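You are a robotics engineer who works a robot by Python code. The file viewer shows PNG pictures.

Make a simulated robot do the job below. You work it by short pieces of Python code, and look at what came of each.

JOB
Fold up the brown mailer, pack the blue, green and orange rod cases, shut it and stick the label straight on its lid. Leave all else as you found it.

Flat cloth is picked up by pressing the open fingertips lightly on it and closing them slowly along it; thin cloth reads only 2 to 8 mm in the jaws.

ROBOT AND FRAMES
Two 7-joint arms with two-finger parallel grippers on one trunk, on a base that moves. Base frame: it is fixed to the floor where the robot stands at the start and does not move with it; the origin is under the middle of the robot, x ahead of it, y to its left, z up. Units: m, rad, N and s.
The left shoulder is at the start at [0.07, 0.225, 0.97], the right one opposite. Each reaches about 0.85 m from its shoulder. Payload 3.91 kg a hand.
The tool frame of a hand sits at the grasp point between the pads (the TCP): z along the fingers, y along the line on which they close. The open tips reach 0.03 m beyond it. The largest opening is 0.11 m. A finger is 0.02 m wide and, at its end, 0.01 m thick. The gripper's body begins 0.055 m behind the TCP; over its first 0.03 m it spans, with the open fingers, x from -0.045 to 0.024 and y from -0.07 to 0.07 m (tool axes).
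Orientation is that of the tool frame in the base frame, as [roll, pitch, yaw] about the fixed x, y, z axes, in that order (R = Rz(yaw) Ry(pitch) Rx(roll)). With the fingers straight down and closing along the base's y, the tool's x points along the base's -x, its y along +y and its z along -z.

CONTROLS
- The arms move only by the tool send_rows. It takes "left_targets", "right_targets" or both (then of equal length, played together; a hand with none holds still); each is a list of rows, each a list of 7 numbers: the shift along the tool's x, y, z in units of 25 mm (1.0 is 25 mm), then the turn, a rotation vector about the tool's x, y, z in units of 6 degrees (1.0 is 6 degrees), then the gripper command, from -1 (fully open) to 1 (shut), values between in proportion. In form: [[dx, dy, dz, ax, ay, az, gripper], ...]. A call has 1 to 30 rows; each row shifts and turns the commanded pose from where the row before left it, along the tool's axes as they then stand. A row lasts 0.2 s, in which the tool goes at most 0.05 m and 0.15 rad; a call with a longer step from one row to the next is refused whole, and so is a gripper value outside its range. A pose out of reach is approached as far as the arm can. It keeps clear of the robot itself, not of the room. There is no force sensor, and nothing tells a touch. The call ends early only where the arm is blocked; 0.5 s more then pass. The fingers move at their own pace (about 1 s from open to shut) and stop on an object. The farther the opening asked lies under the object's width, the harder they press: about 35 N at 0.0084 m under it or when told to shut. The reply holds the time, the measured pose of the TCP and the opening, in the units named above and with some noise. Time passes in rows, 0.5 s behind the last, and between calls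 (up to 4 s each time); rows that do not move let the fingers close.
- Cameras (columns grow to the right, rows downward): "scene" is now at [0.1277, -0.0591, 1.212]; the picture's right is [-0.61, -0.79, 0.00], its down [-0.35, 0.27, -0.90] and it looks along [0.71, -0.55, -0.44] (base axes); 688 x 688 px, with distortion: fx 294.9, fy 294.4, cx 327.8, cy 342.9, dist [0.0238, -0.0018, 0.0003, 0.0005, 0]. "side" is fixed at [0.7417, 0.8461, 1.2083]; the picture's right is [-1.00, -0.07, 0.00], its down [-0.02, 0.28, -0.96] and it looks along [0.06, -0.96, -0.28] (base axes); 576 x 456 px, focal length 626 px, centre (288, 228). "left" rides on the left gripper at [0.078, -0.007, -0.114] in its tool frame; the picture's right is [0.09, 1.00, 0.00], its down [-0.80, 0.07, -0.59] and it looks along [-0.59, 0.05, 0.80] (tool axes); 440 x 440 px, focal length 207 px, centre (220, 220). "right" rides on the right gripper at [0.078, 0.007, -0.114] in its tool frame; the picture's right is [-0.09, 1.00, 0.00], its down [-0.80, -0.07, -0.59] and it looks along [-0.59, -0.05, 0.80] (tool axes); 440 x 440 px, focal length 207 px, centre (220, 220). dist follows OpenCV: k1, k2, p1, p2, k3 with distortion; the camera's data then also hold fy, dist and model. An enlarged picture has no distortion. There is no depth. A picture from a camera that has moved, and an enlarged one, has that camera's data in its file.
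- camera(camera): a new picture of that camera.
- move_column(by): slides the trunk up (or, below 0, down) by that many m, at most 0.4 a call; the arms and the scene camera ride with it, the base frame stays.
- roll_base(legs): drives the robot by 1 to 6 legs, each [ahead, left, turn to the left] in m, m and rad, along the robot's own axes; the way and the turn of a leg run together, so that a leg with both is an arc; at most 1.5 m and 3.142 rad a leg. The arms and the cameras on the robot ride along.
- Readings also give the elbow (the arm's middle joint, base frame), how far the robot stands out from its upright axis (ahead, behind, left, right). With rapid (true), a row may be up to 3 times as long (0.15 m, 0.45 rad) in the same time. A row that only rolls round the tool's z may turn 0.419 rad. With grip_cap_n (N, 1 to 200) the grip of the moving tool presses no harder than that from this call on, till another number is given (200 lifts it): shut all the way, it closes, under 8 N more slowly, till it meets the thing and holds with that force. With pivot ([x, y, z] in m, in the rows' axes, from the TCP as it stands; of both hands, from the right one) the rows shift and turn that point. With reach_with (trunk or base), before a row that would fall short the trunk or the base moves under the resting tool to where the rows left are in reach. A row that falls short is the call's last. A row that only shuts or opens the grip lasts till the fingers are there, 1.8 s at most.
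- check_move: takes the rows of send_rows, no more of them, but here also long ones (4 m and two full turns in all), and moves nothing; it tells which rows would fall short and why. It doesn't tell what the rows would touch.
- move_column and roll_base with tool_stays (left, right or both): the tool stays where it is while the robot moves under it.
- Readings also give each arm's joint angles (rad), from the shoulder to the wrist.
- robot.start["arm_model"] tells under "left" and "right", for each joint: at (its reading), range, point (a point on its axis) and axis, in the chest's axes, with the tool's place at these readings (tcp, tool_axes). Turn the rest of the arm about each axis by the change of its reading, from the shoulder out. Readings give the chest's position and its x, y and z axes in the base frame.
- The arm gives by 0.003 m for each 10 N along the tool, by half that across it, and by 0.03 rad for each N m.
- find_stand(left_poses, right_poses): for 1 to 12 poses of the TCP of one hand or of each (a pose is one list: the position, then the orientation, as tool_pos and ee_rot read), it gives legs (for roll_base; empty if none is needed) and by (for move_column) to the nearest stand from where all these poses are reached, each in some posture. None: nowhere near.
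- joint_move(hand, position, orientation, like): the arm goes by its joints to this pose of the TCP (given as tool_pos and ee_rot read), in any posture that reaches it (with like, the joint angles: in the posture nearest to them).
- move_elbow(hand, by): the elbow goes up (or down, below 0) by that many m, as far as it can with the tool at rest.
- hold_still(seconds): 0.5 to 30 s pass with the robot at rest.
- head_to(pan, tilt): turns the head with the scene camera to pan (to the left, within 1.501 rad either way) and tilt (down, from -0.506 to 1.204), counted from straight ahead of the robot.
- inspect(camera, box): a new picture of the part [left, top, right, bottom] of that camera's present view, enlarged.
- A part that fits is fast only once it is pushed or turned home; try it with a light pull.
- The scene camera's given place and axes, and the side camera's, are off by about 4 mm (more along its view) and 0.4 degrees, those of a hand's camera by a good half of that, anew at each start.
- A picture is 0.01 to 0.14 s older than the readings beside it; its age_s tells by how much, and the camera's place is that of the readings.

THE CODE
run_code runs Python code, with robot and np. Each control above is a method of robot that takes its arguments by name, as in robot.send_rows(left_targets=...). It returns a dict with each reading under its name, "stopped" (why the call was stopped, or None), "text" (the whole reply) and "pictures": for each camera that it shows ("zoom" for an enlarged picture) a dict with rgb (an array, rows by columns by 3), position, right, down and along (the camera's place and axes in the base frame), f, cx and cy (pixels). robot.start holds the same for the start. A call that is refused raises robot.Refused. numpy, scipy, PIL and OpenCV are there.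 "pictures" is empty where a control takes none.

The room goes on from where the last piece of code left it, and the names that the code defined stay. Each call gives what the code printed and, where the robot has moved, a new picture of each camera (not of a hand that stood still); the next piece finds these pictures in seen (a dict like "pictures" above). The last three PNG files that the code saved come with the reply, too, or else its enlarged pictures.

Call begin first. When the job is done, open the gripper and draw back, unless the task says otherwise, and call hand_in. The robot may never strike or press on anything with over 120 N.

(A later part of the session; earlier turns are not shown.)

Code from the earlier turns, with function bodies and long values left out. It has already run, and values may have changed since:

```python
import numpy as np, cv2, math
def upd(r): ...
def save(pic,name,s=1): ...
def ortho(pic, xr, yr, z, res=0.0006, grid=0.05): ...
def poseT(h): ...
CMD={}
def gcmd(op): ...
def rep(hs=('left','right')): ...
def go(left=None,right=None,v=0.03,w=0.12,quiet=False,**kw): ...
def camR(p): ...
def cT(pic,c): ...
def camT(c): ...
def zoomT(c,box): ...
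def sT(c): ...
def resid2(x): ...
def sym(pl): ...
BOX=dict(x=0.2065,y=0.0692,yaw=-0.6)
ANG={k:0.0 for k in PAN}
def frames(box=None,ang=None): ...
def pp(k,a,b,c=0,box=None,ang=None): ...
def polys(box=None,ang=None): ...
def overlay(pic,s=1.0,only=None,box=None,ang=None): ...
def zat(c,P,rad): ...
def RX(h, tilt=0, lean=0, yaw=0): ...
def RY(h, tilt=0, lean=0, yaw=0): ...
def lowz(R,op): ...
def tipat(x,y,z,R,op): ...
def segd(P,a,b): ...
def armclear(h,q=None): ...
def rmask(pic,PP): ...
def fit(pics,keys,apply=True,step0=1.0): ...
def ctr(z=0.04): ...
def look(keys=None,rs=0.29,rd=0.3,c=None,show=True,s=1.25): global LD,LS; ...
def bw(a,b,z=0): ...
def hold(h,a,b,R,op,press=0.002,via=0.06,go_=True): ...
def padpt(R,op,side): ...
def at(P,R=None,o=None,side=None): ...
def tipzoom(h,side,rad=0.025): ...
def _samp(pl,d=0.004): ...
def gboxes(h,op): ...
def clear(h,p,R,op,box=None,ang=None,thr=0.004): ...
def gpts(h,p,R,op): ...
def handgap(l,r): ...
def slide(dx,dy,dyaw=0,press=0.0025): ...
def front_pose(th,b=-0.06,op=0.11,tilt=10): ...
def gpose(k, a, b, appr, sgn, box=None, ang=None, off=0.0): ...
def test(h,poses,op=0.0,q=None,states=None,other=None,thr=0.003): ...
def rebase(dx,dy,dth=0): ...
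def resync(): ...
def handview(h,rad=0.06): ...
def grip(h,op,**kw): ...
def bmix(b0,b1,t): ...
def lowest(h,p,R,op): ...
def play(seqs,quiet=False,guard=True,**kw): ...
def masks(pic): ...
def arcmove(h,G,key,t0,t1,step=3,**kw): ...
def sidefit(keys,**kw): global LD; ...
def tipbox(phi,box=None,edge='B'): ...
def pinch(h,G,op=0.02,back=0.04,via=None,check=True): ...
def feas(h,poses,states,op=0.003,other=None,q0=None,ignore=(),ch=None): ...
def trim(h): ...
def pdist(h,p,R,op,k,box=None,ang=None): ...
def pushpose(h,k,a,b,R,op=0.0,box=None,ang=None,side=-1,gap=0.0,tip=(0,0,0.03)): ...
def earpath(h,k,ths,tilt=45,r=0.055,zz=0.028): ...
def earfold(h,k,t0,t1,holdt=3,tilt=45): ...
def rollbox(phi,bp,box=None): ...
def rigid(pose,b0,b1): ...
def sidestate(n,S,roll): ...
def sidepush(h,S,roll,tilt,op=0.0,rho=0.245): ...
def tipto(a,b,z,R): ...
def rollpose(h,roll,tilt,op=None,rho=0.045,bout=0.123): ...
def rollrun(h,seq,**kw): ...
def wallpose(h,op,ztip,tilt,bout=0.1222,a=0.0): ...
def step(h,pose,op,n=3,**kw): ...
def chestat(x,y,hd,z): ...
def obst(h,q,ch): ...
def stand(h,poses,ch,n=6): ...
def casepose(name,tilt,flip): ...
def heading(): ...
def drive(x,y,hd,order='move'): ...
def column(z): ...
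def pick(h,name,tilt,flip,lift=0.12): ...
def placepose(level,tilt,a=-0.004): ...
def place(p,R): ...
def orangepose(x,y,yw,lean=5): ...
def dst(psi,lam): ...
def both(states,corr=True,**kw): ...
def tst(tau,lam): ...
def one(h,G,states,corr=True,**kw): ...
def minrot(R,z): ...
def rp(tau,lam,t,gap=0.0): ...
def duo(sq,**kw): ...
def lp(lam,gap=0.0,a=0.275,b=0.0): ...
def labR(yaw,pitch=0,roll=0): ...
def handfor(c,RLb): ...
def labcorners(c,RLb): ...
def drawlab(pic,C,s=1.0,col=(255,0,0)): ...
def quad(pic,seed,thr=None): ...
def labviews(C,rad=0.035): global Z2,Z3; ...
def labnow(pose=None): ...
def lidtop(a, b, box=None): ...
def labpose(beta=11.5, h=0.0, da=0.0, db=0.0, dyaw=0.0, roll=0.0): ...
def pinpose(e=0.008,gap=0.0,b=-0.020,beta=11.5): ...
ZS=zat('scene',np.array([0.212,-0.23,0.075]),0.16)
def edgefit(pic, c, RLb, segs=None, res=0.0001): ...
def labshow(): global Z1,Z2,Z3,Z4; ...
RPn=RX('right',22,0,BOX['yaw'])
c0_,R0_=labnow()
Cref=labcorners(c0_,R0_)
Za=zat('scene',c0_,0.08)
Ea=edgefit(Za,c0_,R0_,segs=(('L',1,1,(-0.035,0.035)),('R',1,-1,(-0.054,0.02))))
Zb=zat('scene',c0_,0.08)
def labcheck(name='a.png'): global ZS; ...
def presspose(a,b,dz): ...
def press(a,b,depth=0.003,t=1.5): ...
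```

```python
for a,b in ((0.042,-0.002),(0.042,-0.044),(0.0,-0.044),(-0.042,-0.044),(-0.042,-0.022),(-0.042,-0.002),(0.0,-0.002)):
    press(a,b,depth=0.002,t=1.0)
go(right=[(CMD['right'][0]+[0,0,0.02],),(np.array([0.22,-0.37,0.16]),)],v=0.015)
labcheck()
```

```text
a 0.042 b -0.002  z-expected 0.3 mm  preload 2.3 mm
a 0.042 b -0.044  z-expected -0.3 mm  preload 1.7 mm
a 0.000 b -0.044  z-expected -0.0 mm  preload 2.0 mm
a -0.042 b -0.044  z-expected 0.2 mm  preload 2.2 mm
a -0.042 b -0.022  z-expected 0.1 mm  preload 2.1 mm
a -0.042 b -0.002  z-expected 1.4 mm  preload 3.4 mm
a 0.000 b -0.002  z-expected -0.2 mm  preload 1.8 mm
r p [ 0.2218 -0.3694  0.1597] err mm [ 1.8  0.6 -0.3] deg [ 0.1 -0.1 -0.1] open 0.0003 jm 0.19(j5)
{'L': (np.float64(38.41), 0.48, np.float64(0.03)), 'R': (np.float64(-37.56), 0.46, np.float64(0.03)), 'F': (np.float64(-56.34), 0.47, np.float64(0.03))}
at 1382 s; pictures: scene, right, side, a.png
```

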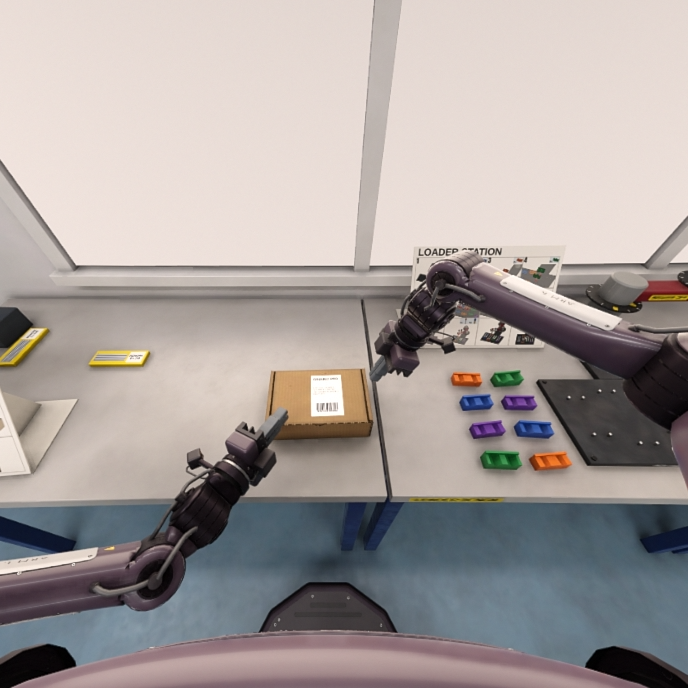

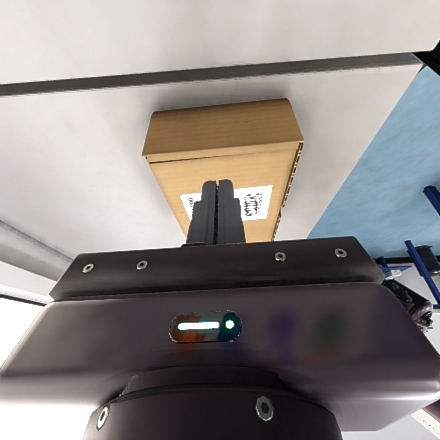

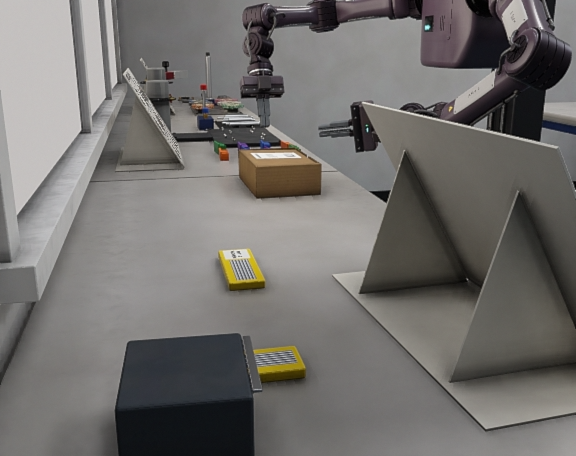

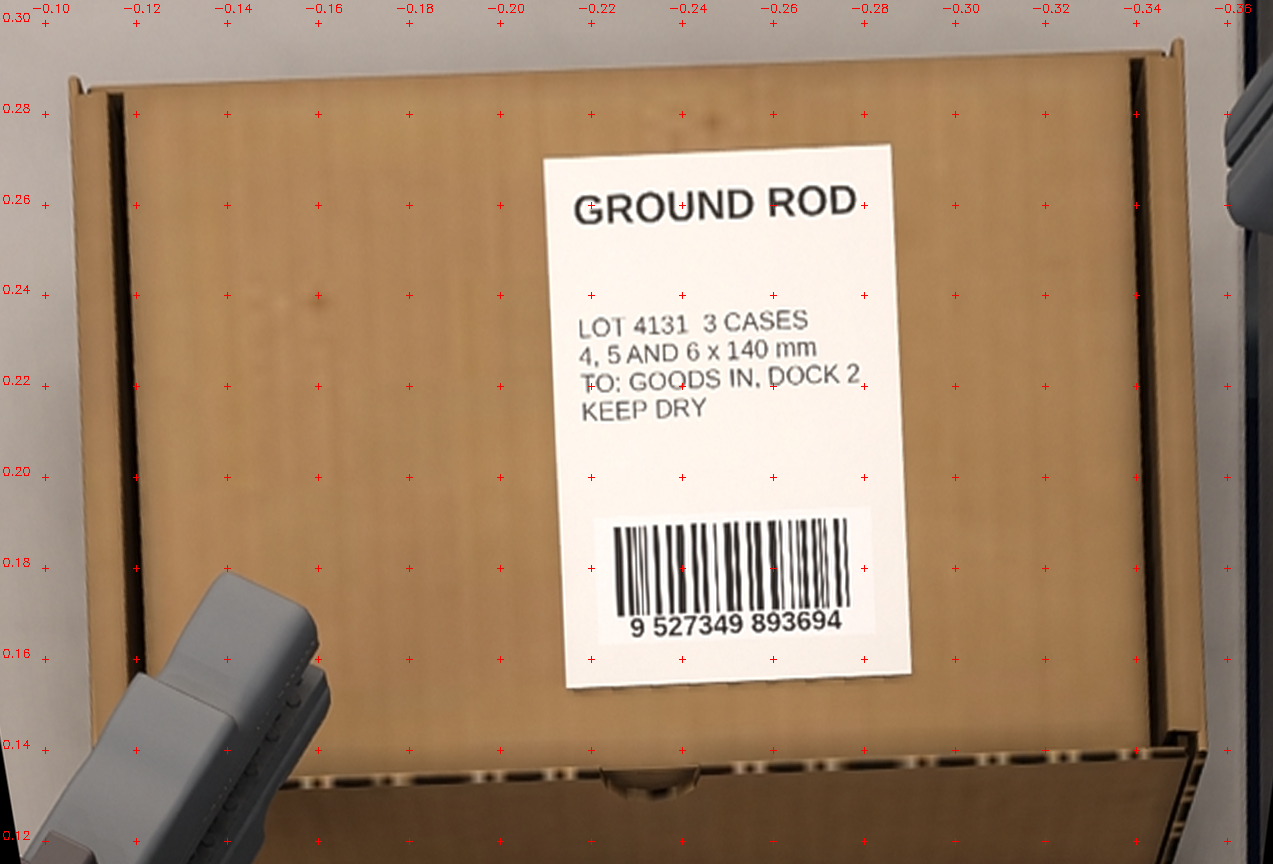

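```python
go(right=presspose(-0.042,-0.022,0.03),v=0.02,quiet=True)
press(-0.042,-0.022,depth=0.0015,t=0.5)
y0=poseT('right')[0].copy()
go(right=(CMD['right'][0]+[0,0.005,0],),v=0.001)
print('finger moved',(poseT('right')[0]-y0)*1000)
go(right=[(CMD['right'][0]+[0,0,0.02],),(np.array([0.20,-0.39,0.16]),)],left=(CMD['left'][0]+[0,0.08,0.03],),v=0.015)
labcheck()
```

```text
a -0.042 b -0.022  z-expected 1.5 mm  preload 3.0 mm
r p [ 0.1722 -0.2628  0.1046] err mm [ 1.1 -2.6  2.6] deg [-0.2 -0.3 -0.1] open 0.0004 jm 0.34(j5)
finger moved [ 2.0899  0.7498 -0.5   ]
l p [ 0.1    -0.0711  0.1789] err mm [ 0.7 -0.2 -0.1] deg [-0.   0.1  0.1] open 0.0055 jm 0.28(j4)
r p [ 0.1994 -0.3881  0.1576] err mm [-0.6  1.9 -2.4] deg [ 0.1 -0.   0.1] open 0.0001 jm 0.21(j5)
{'L': (np.float64(38.39), 0.48, np.float64(0.03)), 'R': (np.float64(-37.59), 0.43, np.float64(0.03)), 'F': (np.float64(-56.44), 0.46, np.float64(0.03))}
at 1392 s; pictures: scene, right, left, side, a.png
```

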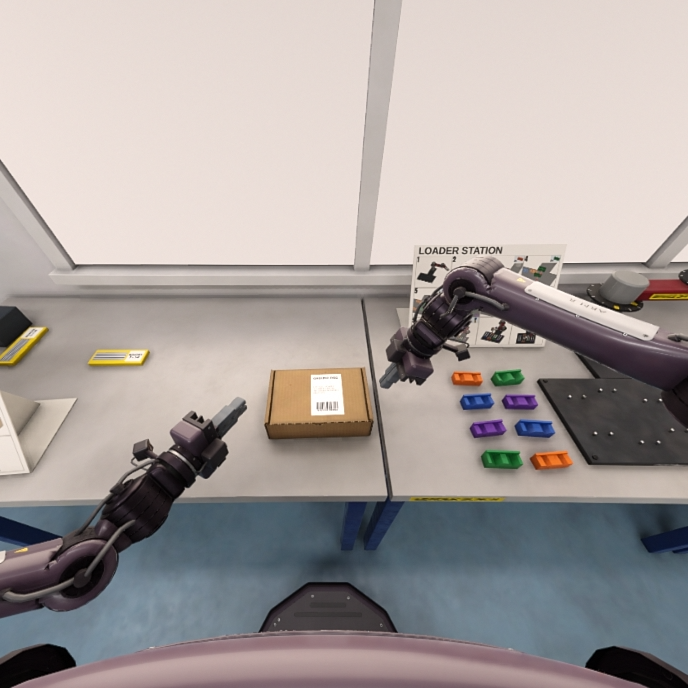

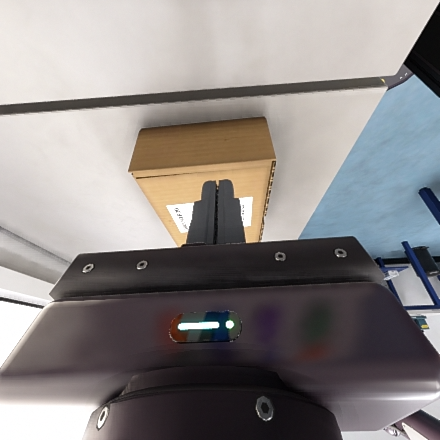

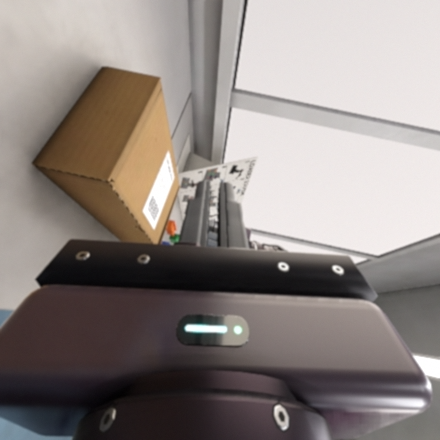

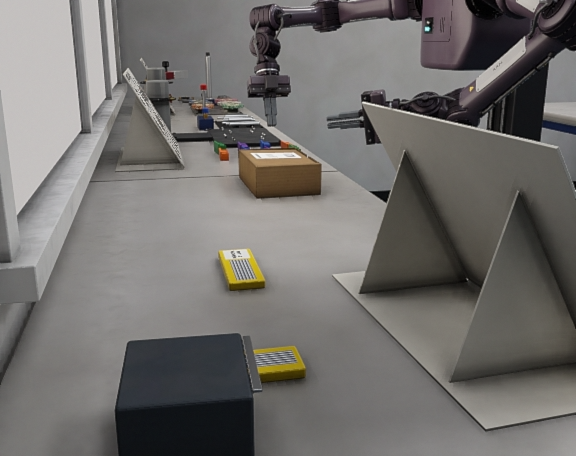

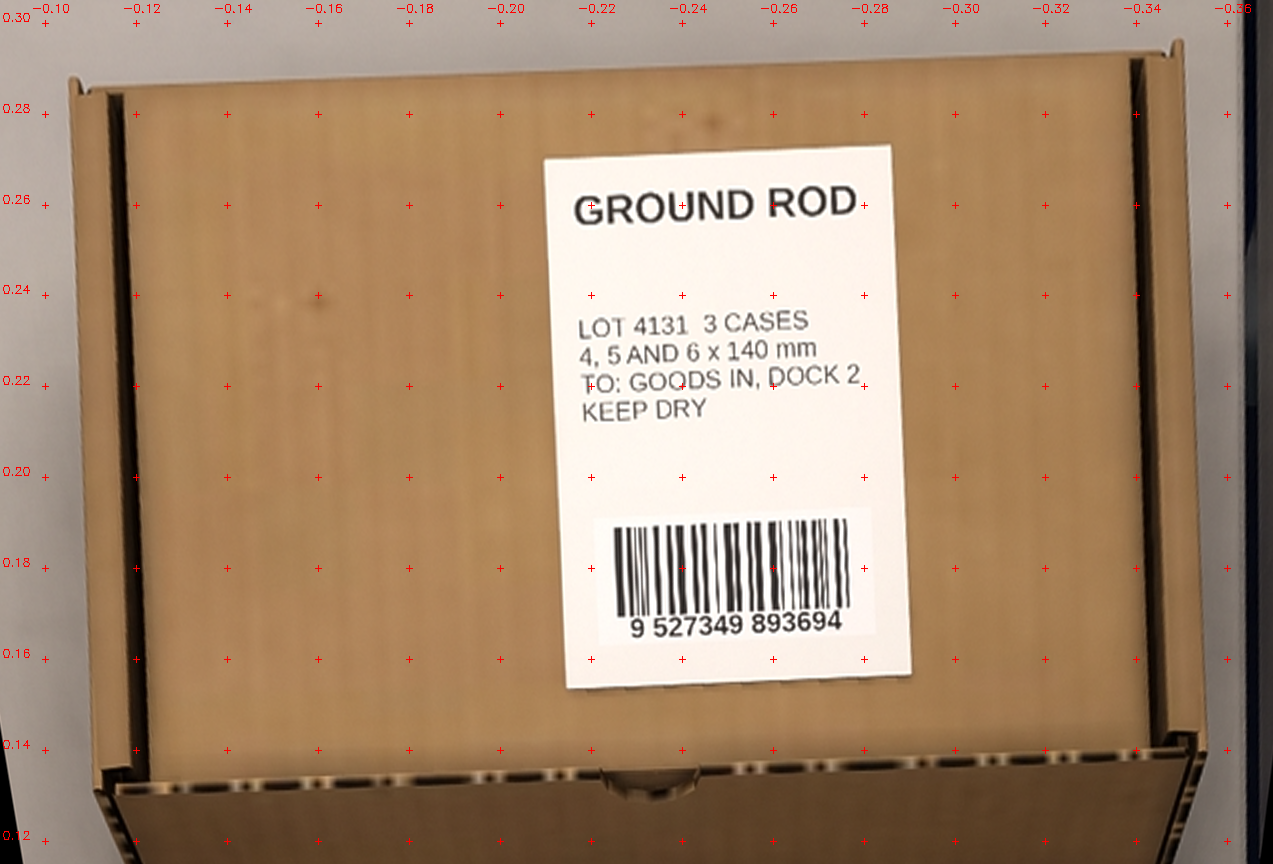

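```python
go(right=presspose(0.0,-0.026,0.03),v=0.02,quiet=True)
press(0.0,-0.026,depth=0.0008,t=0.5)
y0=poseT('right')[0].copy()
go(right=(CMD['right'][0]+[0,0.014,0],),v=0.0015)
print('finger moved',(poseT('right')[0]-y0)*1000)
go(right=[(CMD['right'][0]+[0,-0.002,0.02],),(np.array([0.20,-0.39,0.16]),)],v=0.015)
labcheck()
```

```text
a 0.000 b -0.026  z-expected -0.3 mm  preload 0.5 mm
r p [ 0.2132 -0.2517  0.1063] err mm [-0.1  2.   0. ] deg [ 0.1 -0.  -0.1] open 0.0002 jm 0.32(j5)
finger moved [-0.4391 15.4268  1.7   ]
r p [ 0.1992 -0.3896  0.1599] err mm [-0.8  0.4 -0.1] deg [ 0.1 -0.  -0.1] open 0.0002 jm 0.21(j5)
{'L': (np.float64(38.48), 0.49, np.float64(0.03)), 'R': (np.float64(-37.5), 0.48, np.float64(0.03)), 'F': (np.float64(-56.34), 0.51, np.float64(0.03))}
at 1402 s; pictures: scene, side, a.png
```

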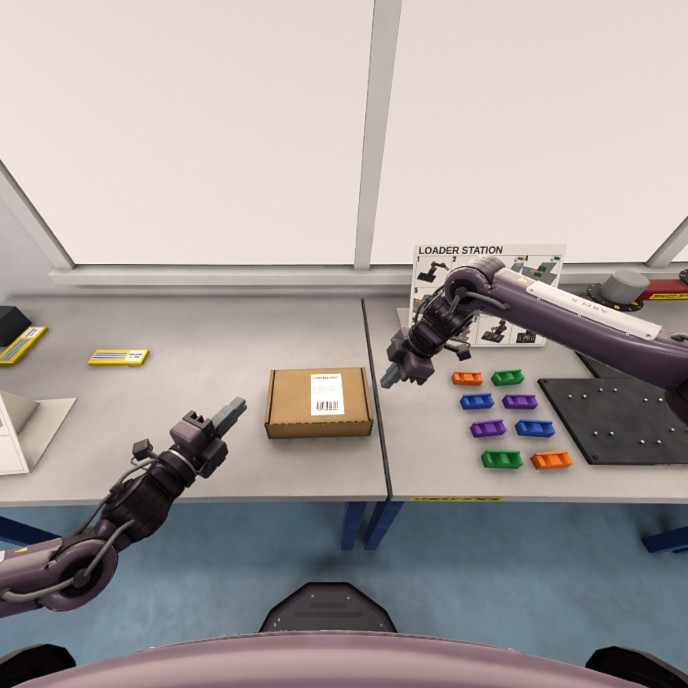

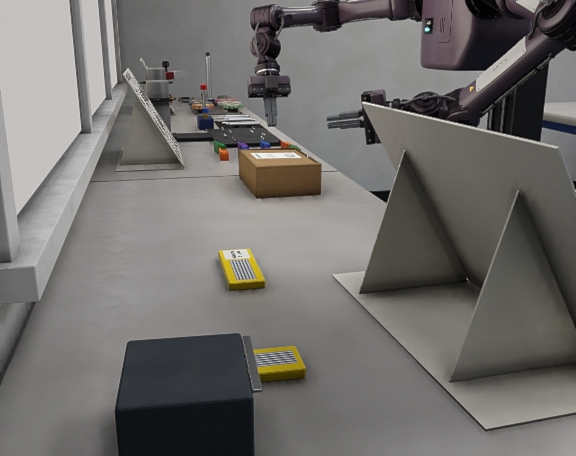

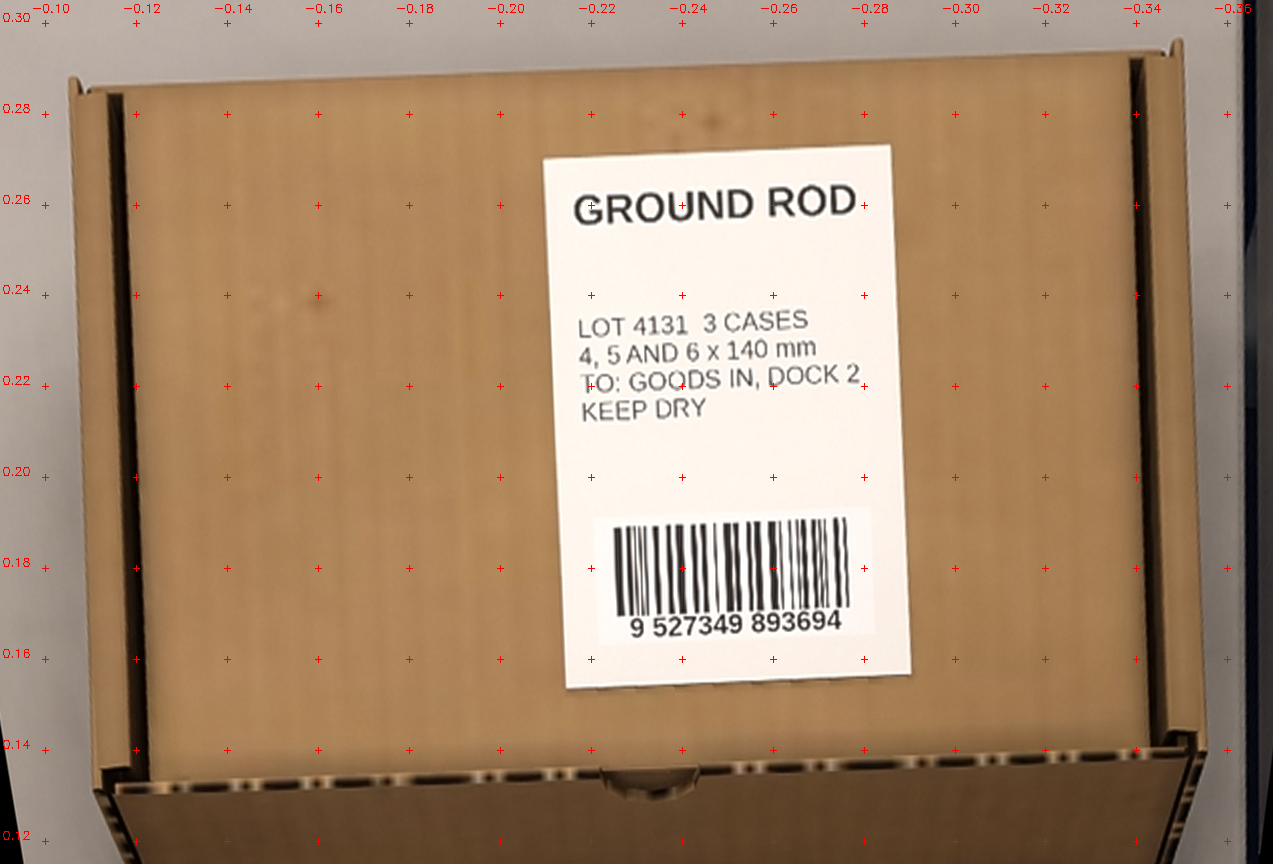

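```python
go(right=presspose(0.0,-0.028,0.03),v=0.02,quiet=True)
press(0.0,-0.028,depth=0.0028,t=0.5)
y0=poseT('right')[0].copy()
for k in range(2):
    go(right=(CMD['right'][0]+[0,0.008,0],),v=0.0015)
print('finger moved',(poseT('right')[0]-y0)*1000)
p=poseT('right')[0]
go(right=[(np.r_[p[:2],CMD['right'][0][2]+0.003],),(p+[0,0,0.02],)],v=0.004,quiet=True)
go(right=(np.array([0.20,-0.39,0.16]),),v=0.015)
labcheck()
```

```text
a 0.000 b -0.028  z-expected -1.0 mm  preload 1.8 mm
r p [ 0.2131 -0.2628  0.1062] err mm [-0.2 -1.1  2.8] deg [-0.2 -0.1  0. ] open 0.0004 jm 0.33(j5)
r p [ 0.2128 -0.2547  0.1075] err mm [-0.5 -1.   4.1] deg [-0.2 -0.1  0. ] open 0.0001 jm 0.33(j5)
finger moved [ 0.2889 15.4249  3.6   ]
r p [ 0.1989 -0.392   0.1607] err mm [-1.1 -2.   0.7] deg [-0.1 -0.1 -0. ] open 0.0004 jm 0.21(j5)
{'L': (np.float64(38.62), 0.49, np.float64(0.03)), 'R': (np.float64(-37.37), 0.46, np.float64(0.03)), 'F': (np.float64(-56.44), 0.5, np.float64(0.03))}
at 1414 s; pictures: scene, side, a.png
```

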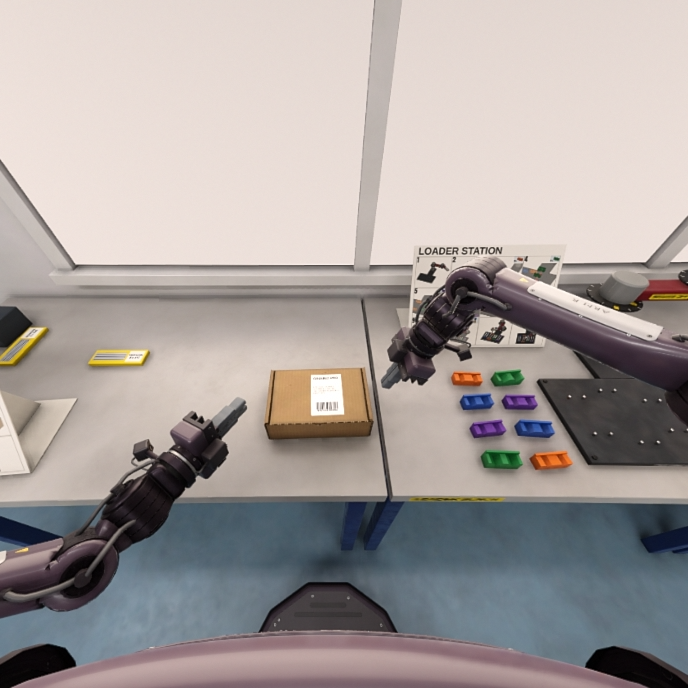

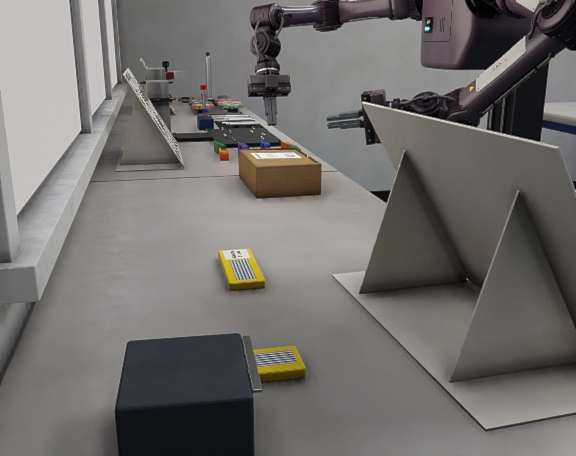

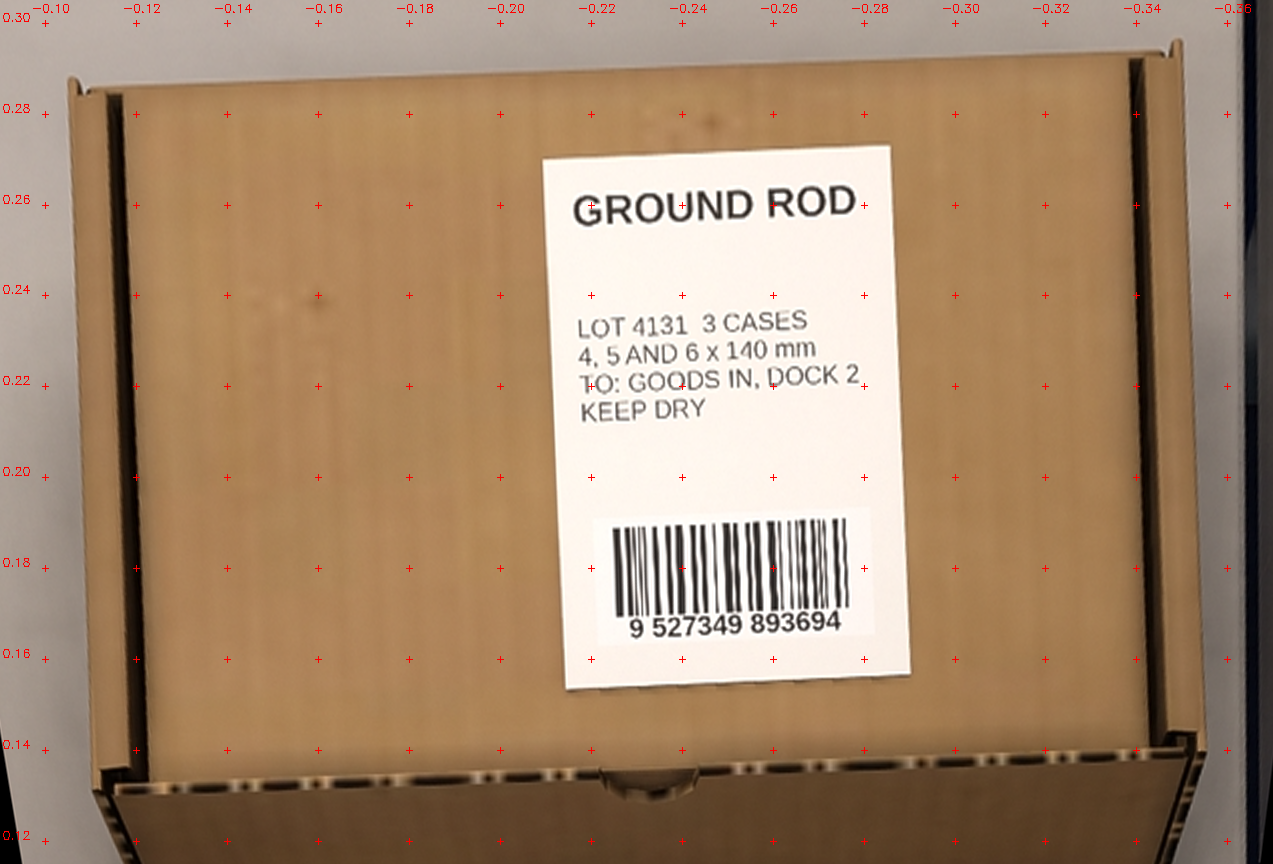

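```python
go(left=(CMD['left'][0]+[0.0,0.08,0.04],None,0.11),right=(CMD['right'][0]+[-0.06,-0.06,0.04],None,0.11),v=0.02)
play({h:[(*CMD[h],-1.0)]*2 for h in CMD},grip_cap_n=200)
drive(-0.62,-0.25,0)
upd(robot.hold_still(seconds=20)); rep()
s0=robot.start['pictures']['side']['rgb']; s1=camT('side')['rgb']
save(np.hstack([s0,s1,cv2.absdiff(s0,s1)]),'a.png')
ZS=zat('scene',np.array([0.212,-0.23,0.05]),0.2); ZD=zat('side',np.array([0.212,-0.23,0.05]),0.14)
save(np.hstack([ZS['rgb'],cv2.resize(ZD['rgb'],(869,688))]),'b.png')
```

```text
l p [0.0995 0.0086 0.2198] err mm [ 0.2 -0.5  0.8] deg [-0.   0.3  0. ] open 0.11 jm 0.24(j4)
r p [ 0.1384 -0.4489  0.2002] err mm [-1.6  1.1  0.2] deg [-0.3  0.2 -0.1] open 0.1097 jm 0.17(j5)
l p [0.0999 0.0078 0.2194] err mm [ 0.6 -1.3  0.4] deg [-0.   0.3  0. ] open 0.11 jm 0.24(j4)
r p [ 0.138  -0.4501  0.2022] err mm [-2.  -0.1  2.2] deg [-0.3  0.2 -0.1] open 0.1097 jm 0.17(j5)
chest [-0.6256 -0.2503  0.4532] 0.1
l p [-0.1991  0.0151  0.2191] err mm [-0.5  1.   0.3] deg [0. 0. 0.] open 0.11 jm 0.23(j4)
r p [-0.1567 -0.4431  0.2008] err mm [-0.2  0.1  0.1] deg [0. 0. 0.] open 0.1097 jm 0.15(j5)
at 1442 s; pictures: scene, right, left, side, a.png, b.png
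```

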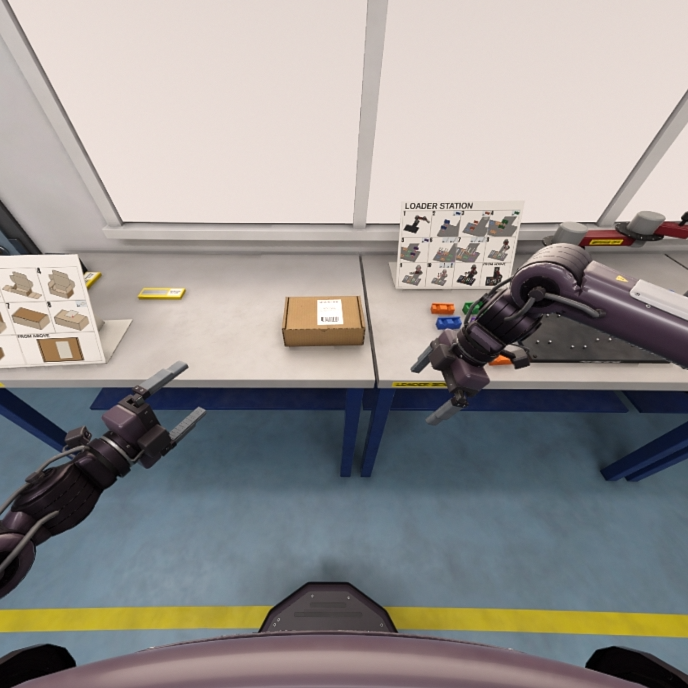

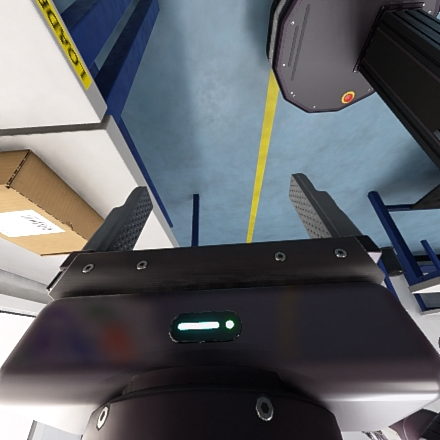

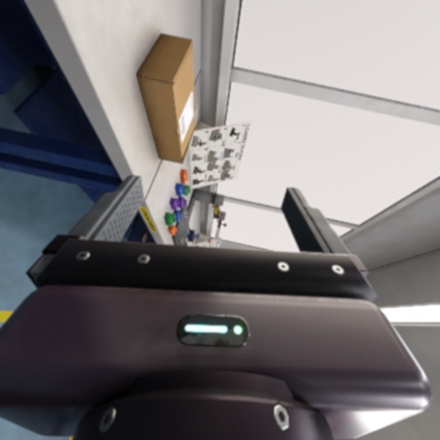

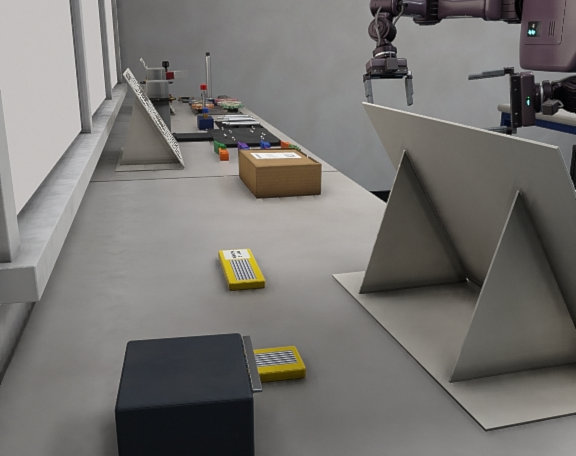

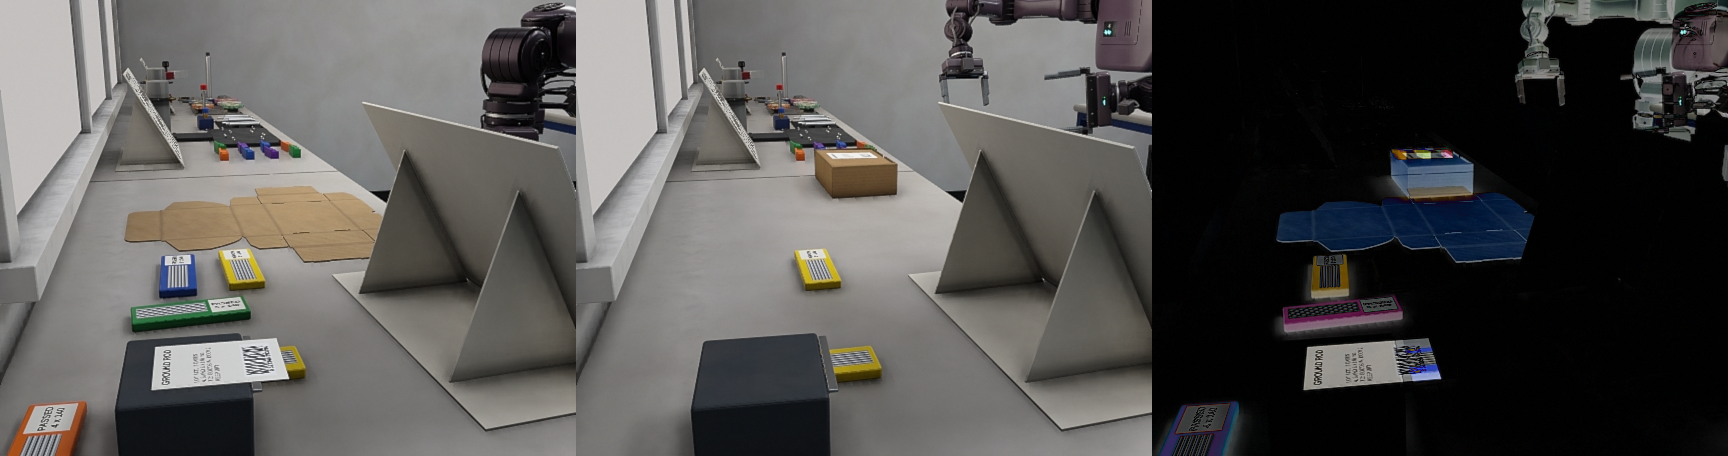

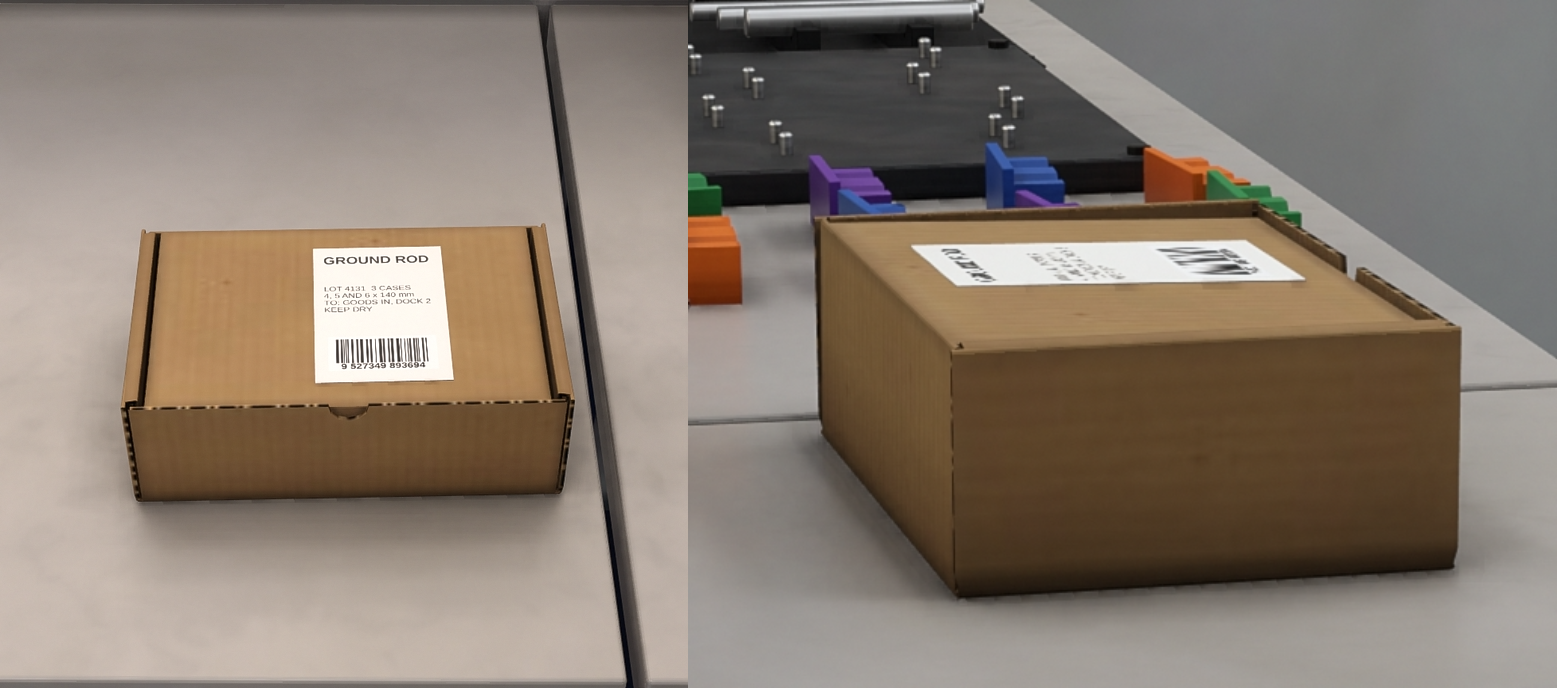

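Request:
hand_in()

```text
Handed in.
```

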